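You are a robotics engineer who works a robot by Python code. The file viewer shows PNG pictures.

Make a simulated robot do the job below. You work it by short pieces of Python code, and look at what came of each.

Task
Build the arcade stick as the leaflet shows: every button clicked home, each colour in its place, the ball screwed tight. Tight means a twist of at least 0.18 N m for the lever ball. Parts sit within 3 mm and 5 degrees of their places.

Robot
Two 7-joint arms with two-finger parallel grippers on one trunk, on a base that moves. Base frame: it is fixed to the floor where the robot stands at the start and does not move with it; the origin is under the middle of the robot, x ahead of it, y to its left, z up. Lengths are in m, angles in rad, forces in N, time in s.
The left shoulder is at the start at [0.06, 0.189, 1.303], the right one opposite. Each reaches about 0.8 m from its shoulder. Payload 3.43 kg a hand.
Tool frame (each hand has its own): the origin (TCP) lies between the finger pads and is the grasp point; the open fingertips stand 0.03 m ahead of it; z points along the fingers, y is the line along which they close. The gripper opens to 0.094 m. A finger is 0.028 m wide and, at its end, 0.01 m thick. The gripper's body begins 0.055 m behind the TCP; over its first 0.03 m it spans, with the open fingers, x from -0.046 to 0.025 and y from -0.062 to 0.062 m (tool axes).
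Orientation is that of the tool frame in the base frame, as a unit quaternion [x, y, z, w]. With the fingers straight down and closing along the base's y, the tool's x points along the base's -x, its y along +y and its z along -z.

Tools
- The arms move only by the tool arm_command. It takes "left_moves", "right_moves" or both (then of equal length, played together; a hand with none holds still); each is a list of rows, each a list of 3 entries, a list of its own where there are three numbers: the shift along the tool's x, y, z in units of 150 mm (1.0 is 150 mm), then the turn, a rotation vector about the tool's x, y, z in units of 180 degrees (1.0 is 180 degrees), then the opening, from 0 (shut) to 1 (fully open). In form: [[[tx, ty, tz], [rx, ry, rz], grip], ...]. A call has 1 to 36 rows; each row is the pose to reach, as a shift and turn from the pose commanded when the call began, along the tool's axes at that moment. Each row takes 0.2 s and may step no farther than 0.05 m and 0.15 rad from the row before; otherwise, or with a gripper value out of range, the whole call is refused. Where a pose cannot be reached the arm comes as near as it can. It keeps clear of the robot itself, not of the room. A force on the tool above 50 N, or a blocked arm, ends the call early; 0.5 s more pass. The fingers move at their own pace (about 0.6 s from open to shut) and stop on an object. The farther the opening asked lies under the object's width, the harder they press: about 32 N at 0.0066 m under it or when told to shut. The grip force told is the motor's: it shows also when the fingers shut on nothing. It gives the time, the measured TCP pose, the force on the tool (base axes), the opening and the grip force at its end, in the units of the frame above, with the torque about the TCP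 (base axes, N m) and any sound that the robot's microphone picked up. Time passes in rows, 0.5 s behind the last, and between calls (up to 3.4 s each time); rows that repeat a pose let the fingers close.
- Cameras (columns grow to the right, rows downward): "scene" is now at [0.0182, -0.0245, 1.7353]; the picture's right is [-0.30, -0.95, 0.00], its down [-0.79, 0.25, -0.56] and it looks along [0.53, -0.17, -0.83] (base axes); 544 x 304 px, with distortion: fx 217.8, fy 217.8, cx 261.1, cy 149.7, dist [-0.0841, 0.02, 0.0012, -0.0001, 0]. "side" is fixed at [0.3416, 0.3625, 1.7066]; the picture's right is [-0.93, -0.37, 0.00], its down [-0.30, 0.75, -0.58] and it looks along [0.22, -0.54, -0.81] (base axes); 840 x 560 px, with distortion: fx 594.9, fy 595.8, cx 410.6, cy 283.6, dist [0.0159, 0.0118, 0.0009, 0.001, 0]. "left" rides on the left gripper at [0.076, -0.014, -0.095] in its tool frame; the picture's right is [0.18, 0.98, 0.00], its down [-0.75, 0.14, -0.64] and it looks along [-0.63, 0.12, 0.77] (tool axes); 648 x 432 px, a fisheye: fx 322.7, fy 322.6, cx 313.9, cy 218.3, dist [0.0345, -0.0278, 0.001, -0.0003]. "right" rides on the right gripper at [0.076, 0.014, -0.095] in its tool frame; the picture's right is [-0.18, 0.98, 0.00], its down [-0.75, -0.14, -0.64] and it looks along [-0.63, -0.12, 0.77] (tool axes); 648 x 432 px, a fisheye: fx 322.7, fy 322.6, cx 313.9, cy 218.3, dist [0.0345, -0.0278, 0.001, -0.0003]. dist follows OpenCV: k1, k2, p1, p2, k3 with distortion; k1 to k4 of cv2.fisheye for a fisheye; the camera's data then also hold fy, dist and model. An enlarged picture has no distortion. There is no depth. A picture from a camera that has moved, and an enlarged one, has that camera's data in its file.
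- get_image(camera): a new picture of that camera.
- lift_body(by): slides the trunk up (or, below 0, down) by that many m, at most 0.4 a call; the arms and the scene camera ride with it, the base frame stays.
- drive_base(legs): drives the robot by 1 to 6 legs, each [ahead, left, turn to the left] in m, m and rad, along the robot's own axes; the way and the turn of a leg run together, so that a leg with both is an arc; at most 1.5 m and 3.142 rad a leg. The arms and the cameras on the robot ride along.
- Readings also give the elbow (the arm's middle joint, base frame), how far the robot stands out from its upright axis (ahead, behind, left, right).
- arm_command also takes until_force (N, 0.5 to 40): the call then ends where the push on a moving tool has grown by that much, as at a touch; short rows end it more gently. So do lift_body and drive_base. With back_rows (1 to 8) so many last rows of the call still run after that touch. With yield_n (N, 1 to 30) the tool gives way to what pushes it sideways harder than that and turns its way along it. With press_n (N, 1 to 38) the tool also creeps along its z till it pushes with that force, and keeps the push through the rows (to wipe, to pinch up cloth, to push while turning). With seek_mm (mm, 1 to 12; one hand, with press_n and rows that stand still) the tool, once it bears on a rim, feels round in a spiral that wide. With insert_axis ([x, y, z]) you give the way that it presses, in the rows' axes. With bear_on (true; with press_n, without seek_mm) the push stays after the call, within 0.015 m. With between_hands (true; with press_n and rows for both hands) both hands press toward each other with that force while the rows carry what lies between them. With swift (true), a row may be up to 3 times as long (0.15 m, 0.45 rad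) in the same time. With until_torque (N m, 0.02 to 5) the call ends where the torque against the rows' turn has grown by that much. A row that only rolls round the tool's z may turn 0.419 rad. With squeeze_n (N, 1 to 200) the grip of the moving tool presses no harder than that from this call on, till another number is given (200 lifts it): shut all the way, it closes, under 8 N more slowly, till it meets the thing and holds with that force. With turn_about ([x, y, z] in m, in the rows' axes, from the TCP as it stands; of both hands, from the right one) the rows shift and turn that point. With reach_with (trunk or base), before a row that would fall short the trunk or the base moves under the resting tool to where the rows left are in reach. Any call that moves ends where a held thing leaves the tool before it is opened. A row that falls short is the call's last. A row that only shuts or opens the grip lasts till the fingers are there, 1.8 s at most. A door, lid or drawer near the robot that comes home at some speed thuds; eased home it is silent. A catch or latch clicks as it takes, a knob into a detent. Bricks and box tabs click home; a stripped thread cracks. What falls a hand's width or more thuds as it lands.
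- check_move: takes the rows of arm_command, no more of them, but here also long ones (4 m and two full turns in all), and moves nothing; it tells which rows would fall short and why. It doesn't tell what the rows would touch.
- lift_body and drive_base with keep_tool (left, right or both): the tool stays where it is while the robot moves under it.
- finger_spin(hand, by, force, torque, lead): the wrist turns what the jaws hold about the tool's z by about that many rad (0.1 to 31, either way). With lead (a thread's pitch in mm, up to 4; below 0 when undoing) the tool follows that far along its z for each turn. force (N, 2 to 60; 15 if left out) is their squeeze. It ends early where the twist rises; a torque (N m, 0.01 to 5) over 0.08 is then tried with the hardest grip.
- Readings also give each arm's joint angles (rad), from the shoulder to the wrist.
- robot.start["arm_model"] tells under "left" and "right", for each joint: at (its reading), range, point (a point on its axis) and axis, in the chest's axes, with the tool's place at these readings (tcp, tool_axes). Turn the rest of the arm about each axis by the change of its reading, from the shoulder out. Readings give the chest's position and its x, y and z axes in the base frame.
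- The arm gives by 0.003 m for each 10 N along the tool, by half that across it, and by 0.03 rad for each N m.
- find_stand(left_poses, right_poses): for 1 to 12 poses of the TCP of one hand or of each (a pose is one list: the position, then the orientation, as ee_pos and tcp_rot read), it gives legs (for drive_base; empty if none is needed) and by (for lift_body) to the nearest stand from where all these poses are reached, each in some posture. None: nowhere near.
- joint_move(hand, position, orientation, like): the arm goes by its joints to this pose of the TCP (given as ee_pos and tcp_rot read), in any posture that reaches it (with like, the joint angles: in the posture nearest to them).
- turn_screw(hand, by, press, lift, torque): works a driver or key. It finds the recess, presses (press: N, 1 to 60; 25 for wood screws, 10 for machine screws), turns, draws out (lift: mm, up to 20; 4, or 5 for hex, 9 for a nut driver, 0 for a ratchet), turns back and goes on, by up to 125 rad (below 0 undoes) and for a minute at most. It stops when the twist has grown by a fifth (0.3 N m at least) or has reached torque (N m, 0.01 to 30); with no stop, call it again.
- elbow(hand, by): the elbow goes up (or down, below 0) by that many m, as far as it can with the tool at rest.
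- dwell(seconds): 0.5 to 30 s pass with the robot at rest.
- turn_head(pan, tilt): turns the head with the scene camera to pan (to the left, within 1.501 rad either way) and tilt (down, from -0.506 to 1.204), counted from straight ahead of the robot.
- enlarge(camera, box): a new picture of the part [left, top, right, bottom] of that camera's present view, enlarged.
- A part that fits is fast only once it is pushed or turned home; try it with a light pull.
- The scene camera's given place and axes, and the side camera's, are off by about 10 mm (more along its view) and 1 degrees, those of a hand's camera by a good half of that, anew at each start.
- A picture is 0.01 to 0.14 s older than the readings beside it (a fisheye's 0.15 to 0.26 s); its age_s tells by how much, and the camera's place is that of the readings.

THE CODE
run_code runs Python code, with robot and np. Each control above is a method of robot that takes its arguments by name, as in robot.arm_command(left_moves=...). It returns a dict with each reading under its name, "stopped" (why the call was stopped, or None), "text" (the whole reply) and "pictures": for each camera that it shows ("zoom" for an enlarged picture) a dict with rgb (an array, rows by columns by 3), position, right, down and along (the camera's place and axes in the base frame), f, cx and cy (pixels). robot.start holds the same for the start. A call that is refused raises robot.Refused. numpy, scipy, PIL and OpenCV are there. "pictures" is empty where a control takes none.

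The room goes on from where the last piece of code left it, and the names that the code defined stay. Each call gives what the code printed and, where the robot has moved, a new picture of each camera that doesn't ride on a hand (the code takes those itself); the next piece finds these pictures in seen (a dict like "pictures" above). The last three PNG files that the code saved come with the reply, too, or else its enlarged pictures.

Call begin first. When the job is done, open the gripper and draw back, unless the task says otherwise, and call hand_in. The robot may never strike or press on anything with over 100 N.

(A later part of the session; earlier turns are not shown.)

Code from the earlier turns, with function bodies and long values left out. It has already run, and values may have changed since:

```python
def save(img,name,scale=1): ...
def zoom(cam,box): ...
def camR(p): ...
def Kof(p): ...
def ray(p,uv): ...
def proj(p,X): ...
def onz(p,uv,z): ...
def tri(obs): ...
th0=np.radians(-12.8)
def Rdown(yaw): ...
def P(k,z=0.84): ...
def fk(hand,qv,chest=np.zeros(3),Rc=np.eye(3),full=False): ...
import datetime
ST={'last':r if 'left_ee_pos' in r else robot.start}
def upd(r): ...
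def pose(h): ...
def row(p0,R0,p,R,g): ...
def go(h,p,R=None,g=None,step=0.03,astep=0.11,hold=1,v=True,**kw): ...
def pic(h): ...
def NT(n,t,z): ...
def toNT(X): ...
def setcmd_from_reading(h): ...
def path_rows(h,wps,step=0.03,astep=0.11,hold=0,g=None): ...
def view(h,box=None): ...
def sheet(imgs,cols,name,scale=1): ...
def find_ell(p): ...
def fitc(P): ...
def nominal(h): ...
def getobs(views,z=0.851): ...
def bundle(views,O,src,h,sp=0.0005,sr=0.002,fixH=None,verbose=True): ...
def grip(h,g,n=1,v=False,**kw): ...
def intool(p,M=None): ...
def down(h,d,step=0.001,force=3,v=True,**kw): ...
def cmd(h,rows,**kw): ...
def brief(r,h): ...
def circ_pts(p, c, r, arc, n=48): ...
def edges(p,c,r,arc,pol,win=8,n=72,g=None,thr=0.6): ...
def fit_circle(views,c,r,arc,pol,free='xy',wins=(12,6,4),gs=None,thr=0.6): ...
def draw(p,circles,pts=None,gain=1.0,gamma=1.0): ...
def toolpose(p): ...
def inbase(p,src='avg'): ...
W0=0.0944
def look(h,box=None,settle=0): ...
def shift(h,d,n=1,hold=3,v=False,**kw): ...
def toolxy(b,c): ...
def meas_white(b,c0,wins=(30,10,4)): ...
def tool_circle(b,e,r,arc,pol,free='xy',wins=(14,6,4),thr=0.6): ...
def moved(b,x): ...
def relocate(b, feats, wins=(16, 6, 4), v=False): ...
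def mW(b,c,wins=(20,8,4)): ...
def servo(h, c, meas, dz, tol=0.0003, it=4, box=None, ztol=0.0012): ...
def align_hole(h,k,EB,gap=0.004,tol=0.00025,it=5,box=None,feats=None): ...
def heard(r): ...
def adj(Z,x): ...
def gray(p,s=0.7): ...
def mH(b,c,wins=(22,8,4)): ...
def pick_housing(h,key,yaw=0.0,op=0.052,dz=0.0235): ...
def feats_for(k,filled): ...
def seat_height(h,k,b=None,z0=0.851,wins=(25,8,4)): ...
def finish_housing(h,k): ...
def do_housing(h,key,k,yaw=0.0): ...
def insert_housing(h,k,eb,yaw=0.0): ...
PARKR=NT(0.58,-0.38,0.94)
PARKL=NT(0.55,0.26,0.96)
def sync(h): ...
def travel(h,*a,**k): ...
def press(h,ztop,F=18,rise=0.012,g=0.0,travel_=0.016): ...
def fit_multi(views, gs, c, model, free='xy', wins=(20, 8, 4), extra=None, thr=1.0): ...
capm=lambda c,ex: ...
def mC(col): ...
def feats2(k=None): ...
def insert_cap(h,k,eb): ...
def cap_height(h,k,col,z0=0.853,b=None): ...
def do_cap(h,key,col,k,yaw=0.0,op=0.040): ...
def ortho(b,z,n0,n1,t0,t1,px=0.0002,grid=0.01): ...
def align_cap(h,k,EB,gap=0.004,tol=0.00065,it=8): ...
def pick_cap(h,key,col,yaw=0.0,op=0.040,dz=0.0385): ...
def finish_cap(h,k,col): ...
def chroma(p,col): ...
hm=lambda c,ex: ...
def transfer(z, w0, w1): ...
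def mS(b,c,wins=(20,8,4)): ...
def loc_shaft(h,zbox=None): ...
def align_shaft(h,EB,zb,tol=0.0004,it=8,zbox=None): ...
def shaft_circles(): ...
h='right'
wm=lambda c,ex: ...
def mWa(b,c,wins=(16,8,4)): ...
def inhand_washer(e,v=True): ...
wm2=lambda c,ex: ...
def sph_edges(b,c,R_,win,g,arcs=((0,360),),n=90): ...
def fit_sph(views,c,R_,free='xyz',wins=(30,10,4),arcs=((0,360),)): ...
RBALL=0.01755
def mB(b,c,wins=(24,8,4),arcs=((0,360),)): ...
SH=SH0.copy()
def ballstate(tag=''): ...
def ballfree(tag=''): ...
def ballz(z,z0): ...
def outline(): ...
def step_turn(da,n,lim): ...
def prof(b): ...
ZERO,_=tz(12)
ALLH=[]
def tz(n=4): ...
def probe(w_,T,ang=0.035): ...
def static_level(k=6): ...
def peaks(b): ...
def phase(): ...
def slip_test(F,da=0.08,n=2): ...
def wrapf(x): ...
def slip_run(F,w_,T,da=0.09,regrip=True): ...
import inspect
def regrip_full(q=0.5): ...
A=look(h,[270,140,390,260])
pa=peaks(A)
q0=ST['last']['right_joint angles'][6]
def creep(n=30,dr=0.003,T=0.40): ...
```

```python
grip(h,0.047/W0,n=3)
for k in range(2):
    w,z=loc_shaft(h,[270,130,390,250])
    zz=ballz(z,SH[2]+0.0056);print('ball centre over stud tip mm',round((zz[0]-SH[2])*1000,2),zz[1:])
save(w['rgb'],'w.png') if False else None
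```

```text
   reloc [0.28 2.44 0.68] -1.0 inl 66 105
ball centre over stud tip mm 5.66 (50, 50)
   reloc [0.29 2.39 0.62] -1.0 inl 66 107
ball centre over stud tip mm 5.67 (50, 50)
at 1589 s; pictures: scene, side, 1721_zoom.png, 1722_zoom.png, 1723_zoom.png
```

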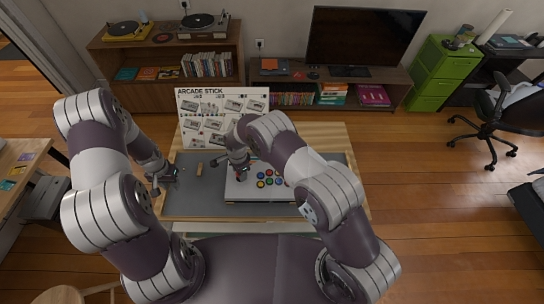

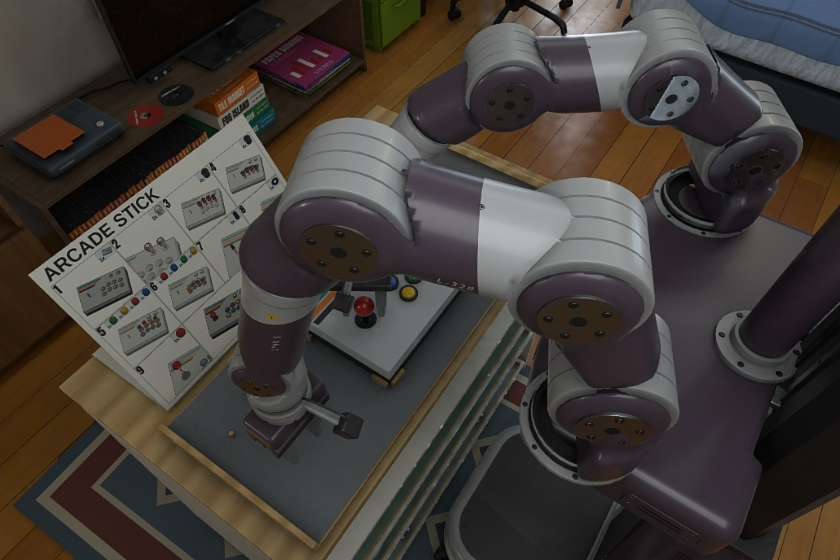

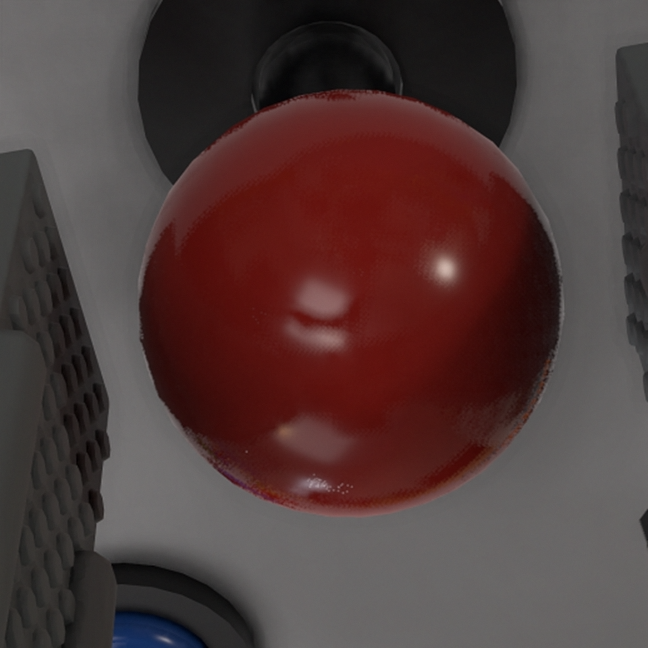

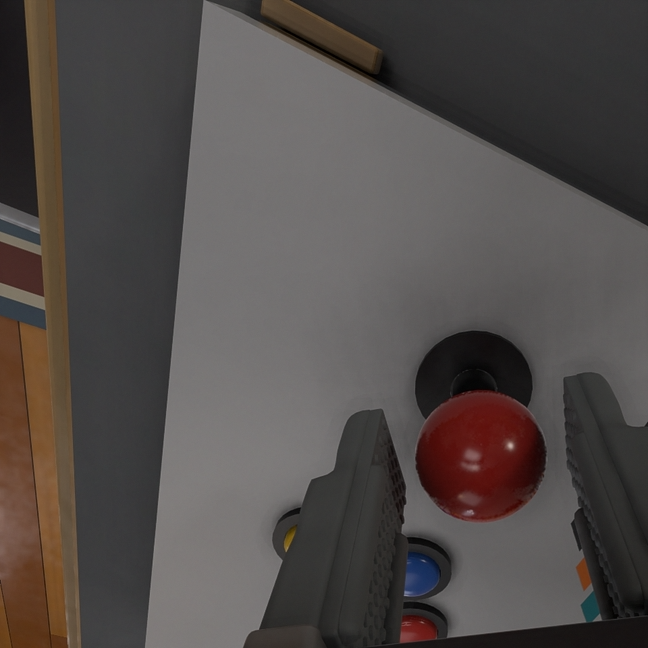

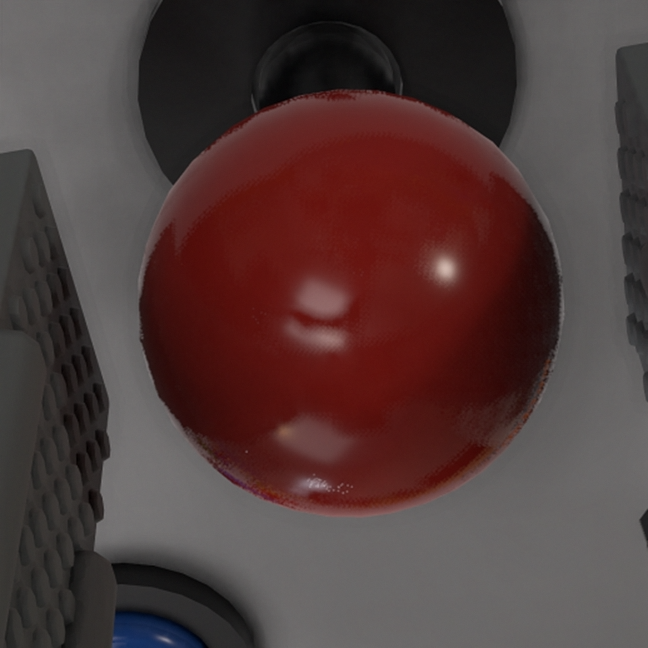

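```python
print(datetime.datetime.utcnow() if hasattr(datetime,'datetime') else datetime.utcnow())
def back(n=12,dr=0.003,T=0.42,k=4):
    q0=ST['last']['right_joint angles'][6]
    r=cmd(h,[[[0,0,0],[0,0,float(-dr*i/np.pi)],0.0] for i in range(1,n+1)],until_torque=T);ALLH.extend(heard(r))
    t1,r2=tz(k)
    print('stop' if r['stopped'] else 'full','turned',round(r2['right_joint angles'][6]-q0,3),'q7',r2['right_joint angles'][6],'end',r['right_wrist_torque'][2],'rest',round(t1-ZERO,3),r2['right_mean force'],ALLH)
    return t1-ZERO
r=grip(h,0.0,n=6,squeeze_n=200);print(r['right_grip_force'],r['right_width'],r['right_ft_force'],tz(4)[0]-ZERO)
# light pull
r=cmd(h,[[[0,0,-0.0008*i/0.15/2],[0,0,0],0.0] for i in (1,2,3,4,4,4,4)],until_force=6);print('pull',r['stopped'],r['right_ft_force'],r.get('right_mean force'),toNT(pose(h)[0]))
sync(h) if r['stopped'] else None
r=shift(h,np.array([0,0,-0.0016]),n=3,hold=2) if not r['stopped'] else r
r=upd(robot.dwell(seconds=1));print('released',r['right_mean force'],toNT(pose(h)[0]))
```

```text
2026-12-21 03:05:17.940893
32.5 0.033 [0.9, 1.3, 0.0] -0.028333333333333335
pull None [-0.3, 1.1, -2.8] [0.99, 1.05, -2.55] [0.6334 0.0168 0.906 ]
released [0.22, 0.81, 1.47] [0.6335 0.0168 0.906 ]
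at 1596 s; pictures: scene, side
```

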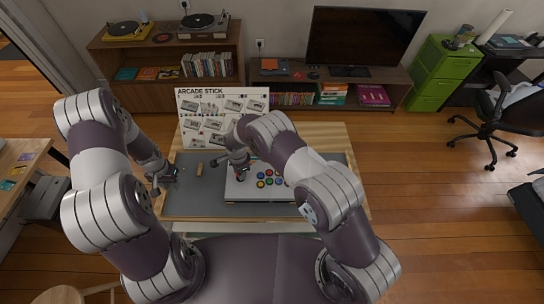

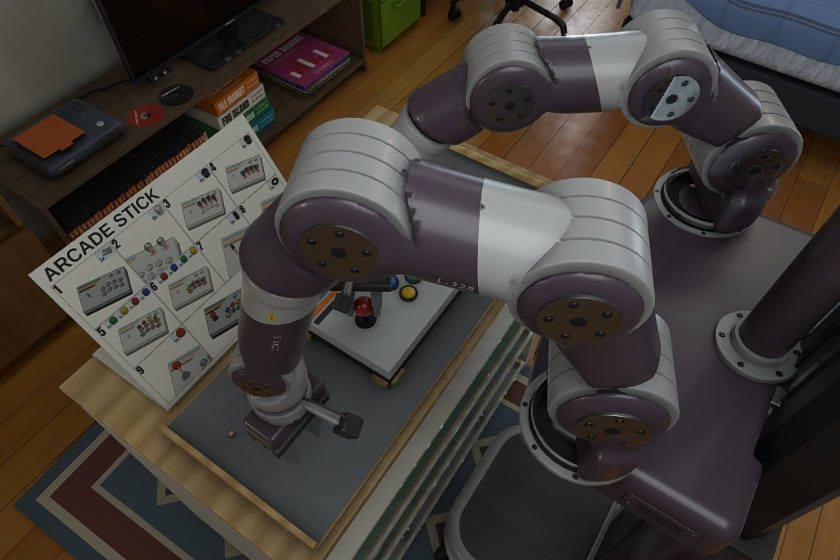

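```python
qB=ST['last']['right_joint angles'][6];pa=phase()
for k in range(4):
    back()
    if ALLH: break
pb=phase();print('hand turned',round(ST['last']['right_joint angles'][6]-qB,3),'phase change',round((pb[0]-pa[0]+0.03)%np.radians(11.25)-0.03,3))
```

```text
full turned -0.033 q7 1.559 end -0.21 rest -0.021 [0.55, 0.91, 1.83] []
full turned -0.037 q7 1.522 end -0.18 rest -0.033 [0.03, 0.19, 1.32] []
full turned -0.044 q7 1.478 end -0.19 rest -0.038 [-3.03, 1.06, 1.6] []
full turned -0.028 q7 1.45 end -0.18 rest -0.036 [-0.28, -2.97, 1.93] []
hand turned -0.142 phase change 0.001
at 1615 s; pictures: scene, side, 1734_zoom.png, 1755_zoom.png
```

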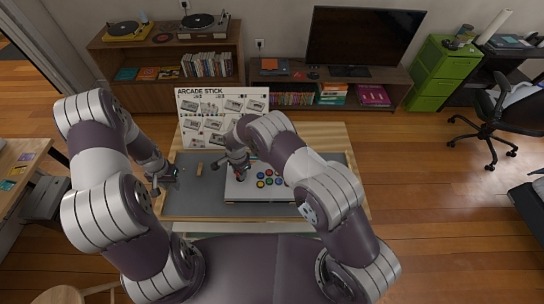

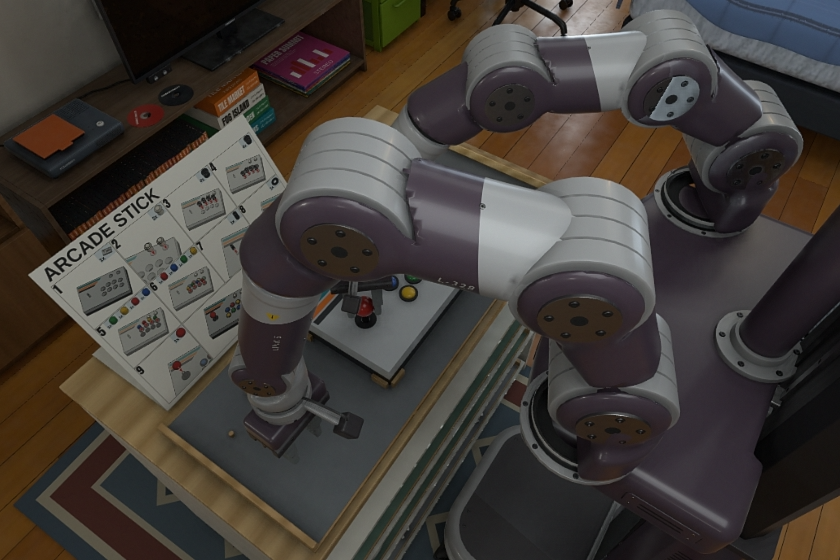

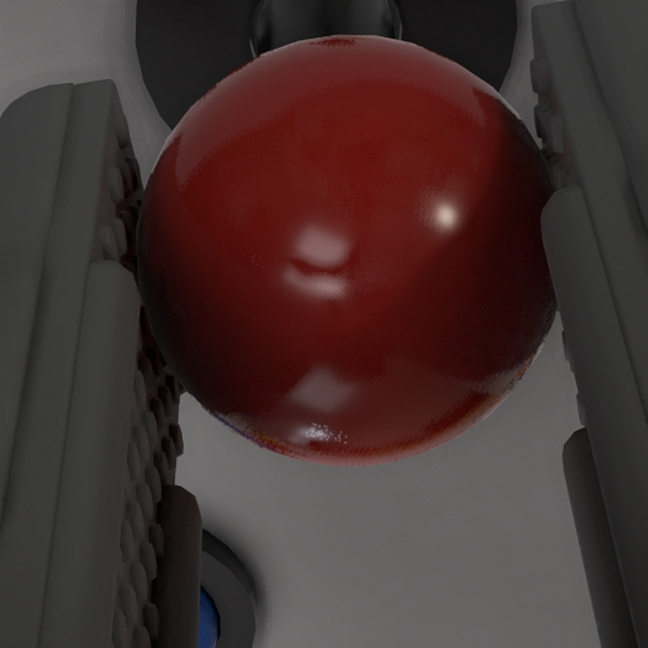

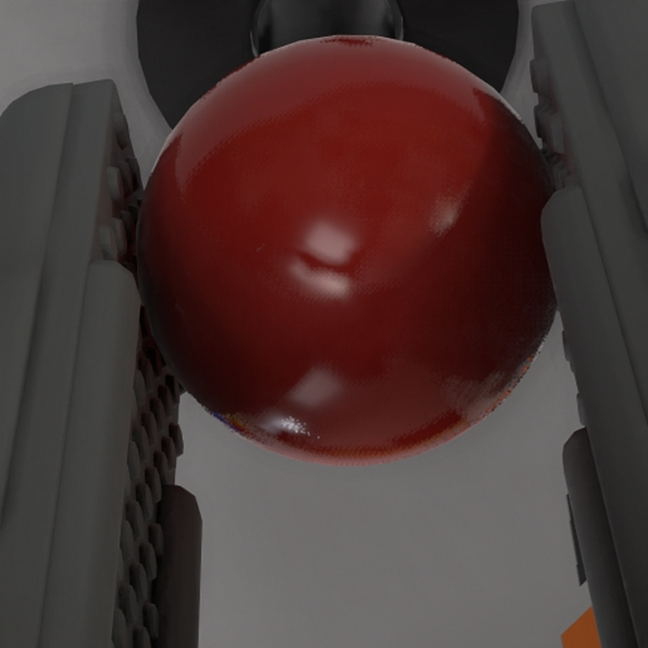

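```python
for k in range(2):
    creep(n=30,dr=0.004,T=0.40)
    if ALLH: break
print('net vs before the undo test',round(ST['last']['right_joint angles'][6]-qB,3))
if not ALLH:
    probe(0.08,0.33,ang=0.15)
    creep(n=15,dr=0.004,T=0.40)
print('net',round(ST['last']['right_joint angles'][6]-qB,3),ALLH)
```

```text
full turned 0.114 q7 1.564 end 0.17 rest 0.078 [0.11, 0.5, 1.22] []
full turned 0.12 q7 1.686 end 0.24 rest 0.138 [-0.08, -3.26, -0.12] []
net vs before the undo test 0.094
speed 0.08 T 0.33 base 0.101 -> row 3/9 turned -0.002 q7 1.684 end Tz -0.06 F [0.1, -0.8, 0.3] []
full turned 0.058 q7 1.742 end 0.38 rest 0.184 [-0.6, 0.51, 0.47] []
net 0.15 []
at 1651 s; pictures: scene, side
```

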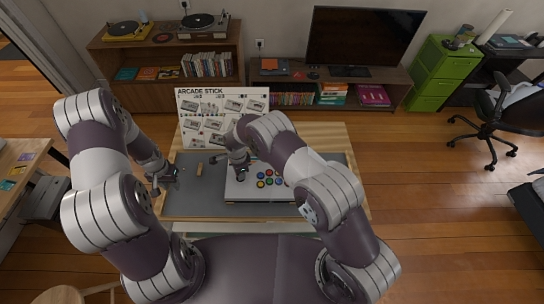

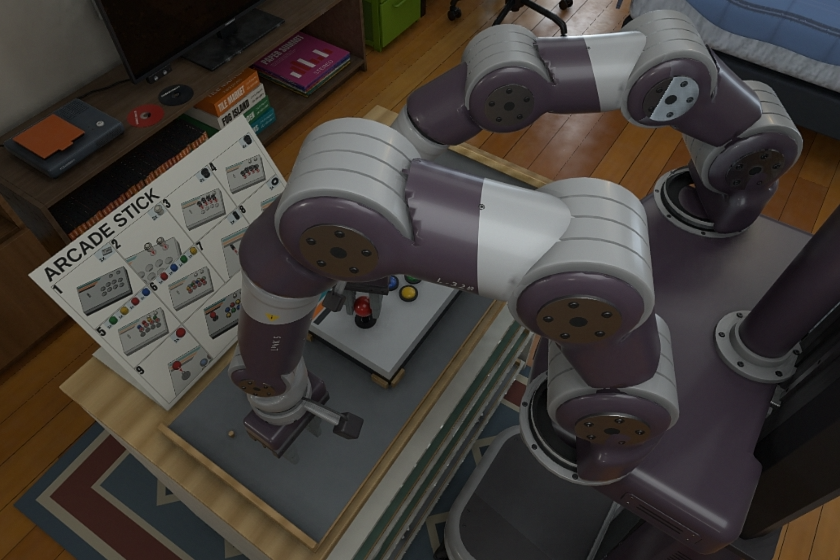

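```python
r=grip(h,0.055/W0,n=3);print(r['right_width'],r['right_ft_force'],heard(r))
r=shift(h,np.array([0,0,0.09]),n=6,hold=2);print(r['stopped'],r['right_ft_force'],toNT(pose(h)[0]),heard(r))
print(PARKR,PARKL,th0)
print(pose(h)[1].as_euler('ZYX'))
w=look(h,[60,0,560,400])
```

```text
0.0545 [0.3, -0.9, 0.0] []
None [0.2, 0.2, 0.1] [0.6325 0.0172 0.996 ] []
[ 0.4814 -0.4991  0.94  ] [0.5939 0.1317 0.96  ] -0.2234021442552742
[ 1.7934 -0.0056  3.141 ]
at 1654 s; pictures: scene, side, 1794_zoom.png
```

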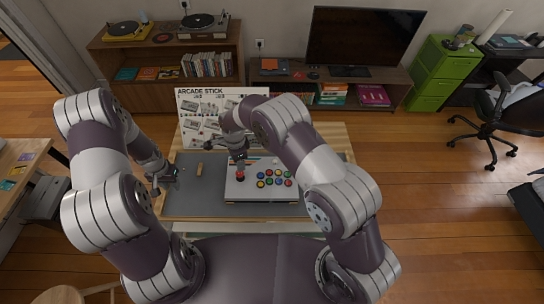

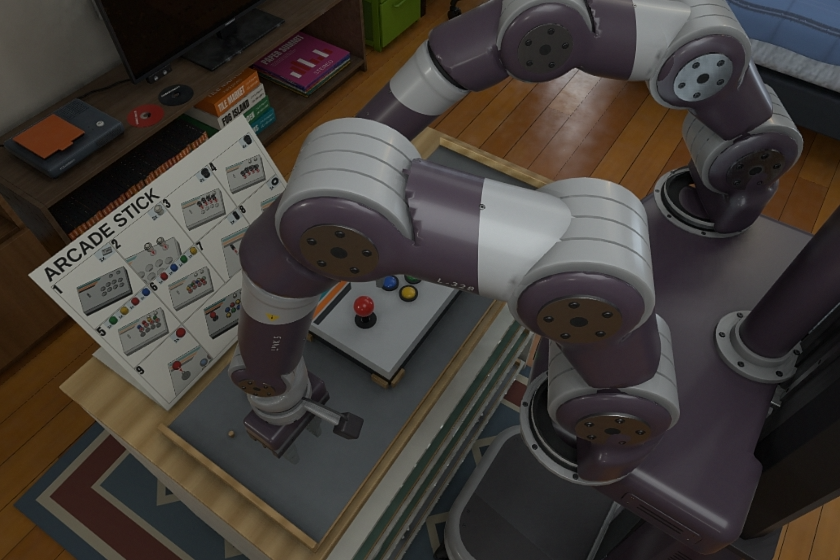

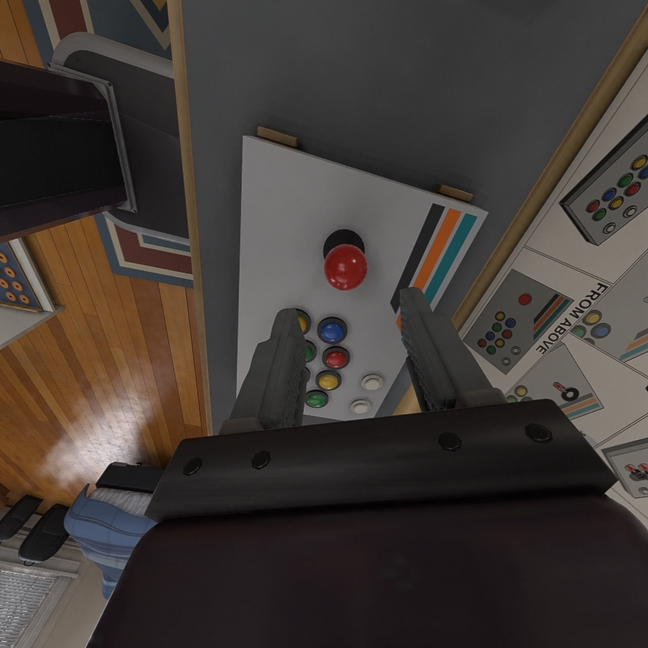

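```python
r=travel(h,NT(0.58,-0.40,1.0),Rdown(th0),zs=1.0,g=1.0,hold=2)
print(r['stopped'],r['right_ft_force'],r['right_width'],toNT(pose(h)[0]),heard(r))
r=grip('left',1.0,n=2);print(r['stopped'],r['left_width'],toNT(pose('left')[0]))
a=zoom('scene',[215,140,315,210])
b=zoom('scene',[172,80,276,158])
```

```text
t=1658.5 NT=[ 0.5816 -0.4008  0.9999] d=[ 1.6 -0.8 -0.1] dr=[2. 0. 7.] F=[ 0.4 -0.1 -0.6] T=[0.07 0.03 0.01] w=0.0938 gf=0.0 
None [0.4, -0.2, -0.6] 0.0938 [ 0.5816 -0.4008  0.9999] []
None 0.0938 [0.549  0.2613 0.9582]
at 1660 s; pictures: scene, side, 1799_zoom.png, 1800_zoom.png
```

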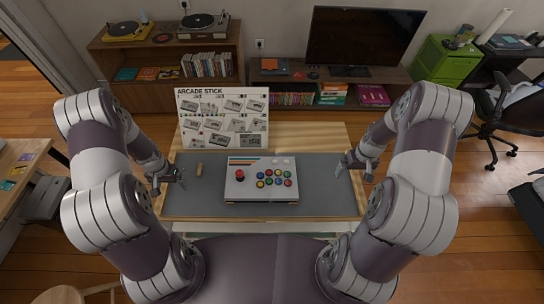

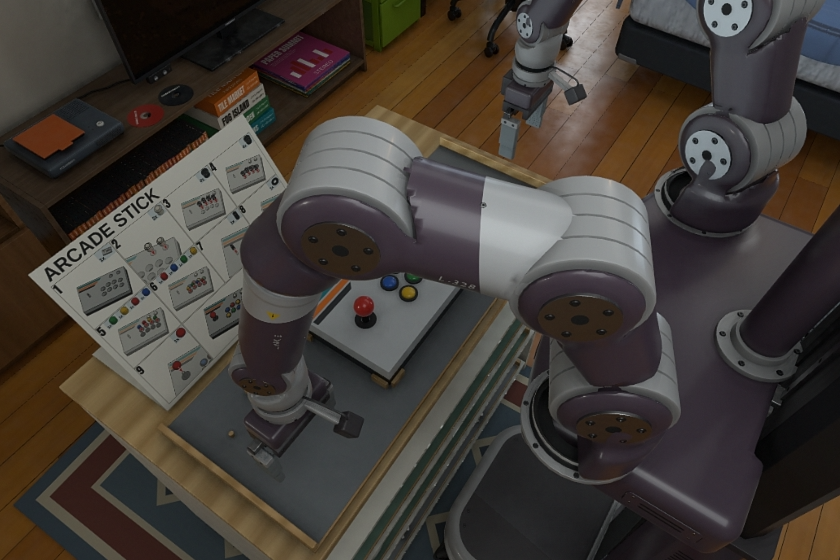

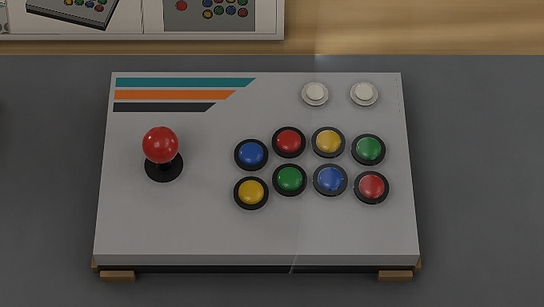

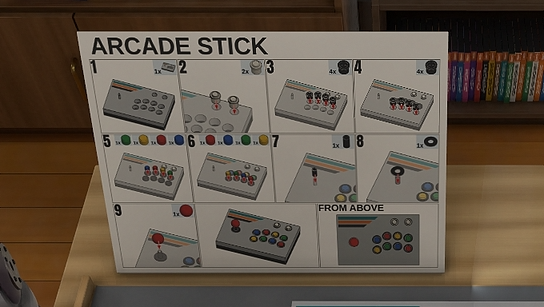

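```python
sync('left');r=shift('left',np.array([0,0,0.05]),n=4,hold=2);print(r['stopped'],toNT(pose('left')[0]),heard(r))
r=upd(robot.dwell(seconds=3));print(heard(r),r['left_width'],r['right_width'])
a=zoom('scene',[232,130,266,151])
b=zoom('scene',[222,150,302,205])
c=zoom('side',[320,270,430,345])
```

```text
None [0.5499 0.2627 1.0076] []
[] 0.0938 0.0938
at 1664 s; pictures: scene, side, 1804_zoom.png, 1805_zoom.png, 1806_zoom.png
```

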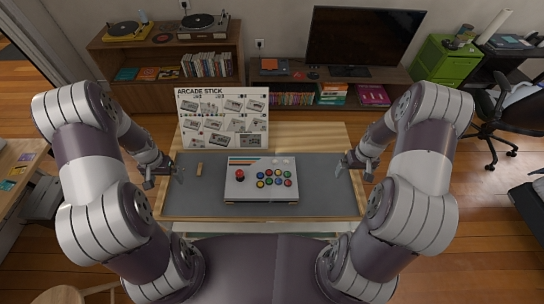

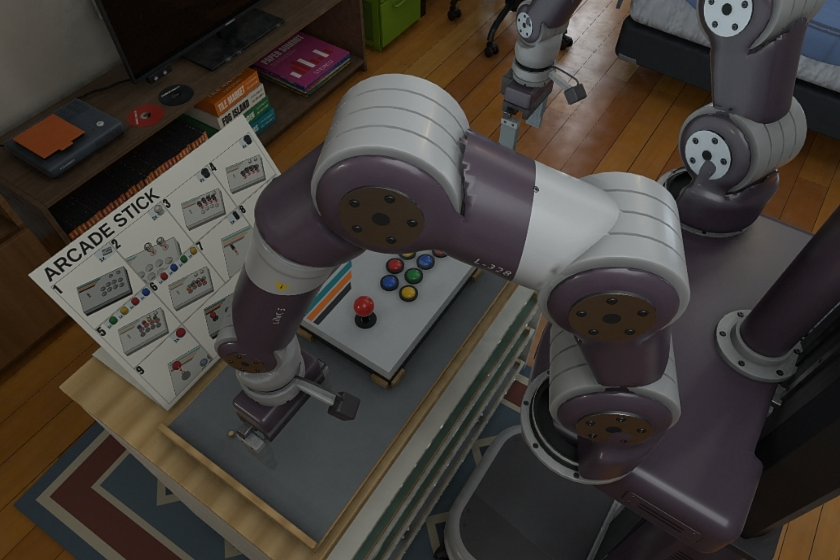

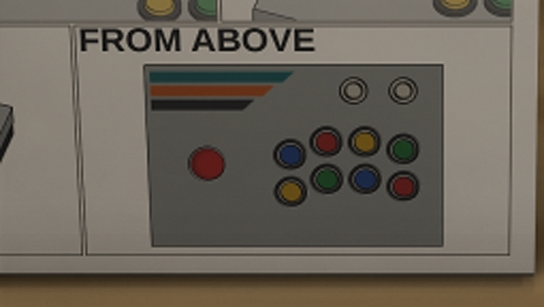

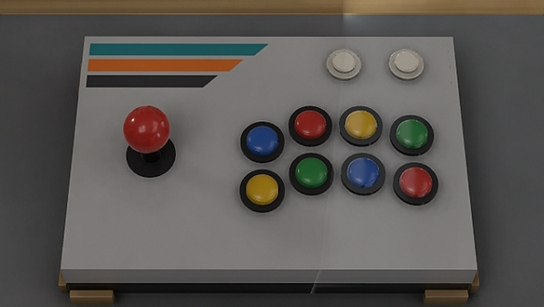

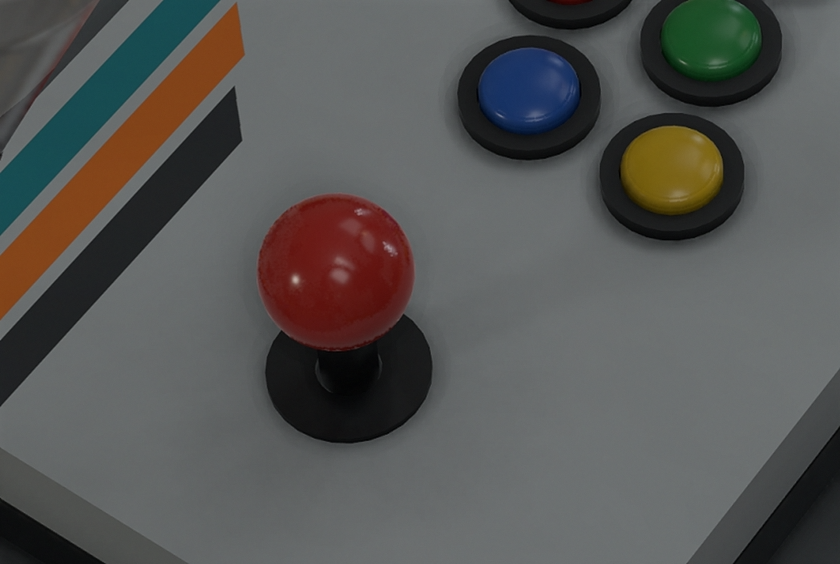

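Request:
hand_in()

```text
Handed in.
```

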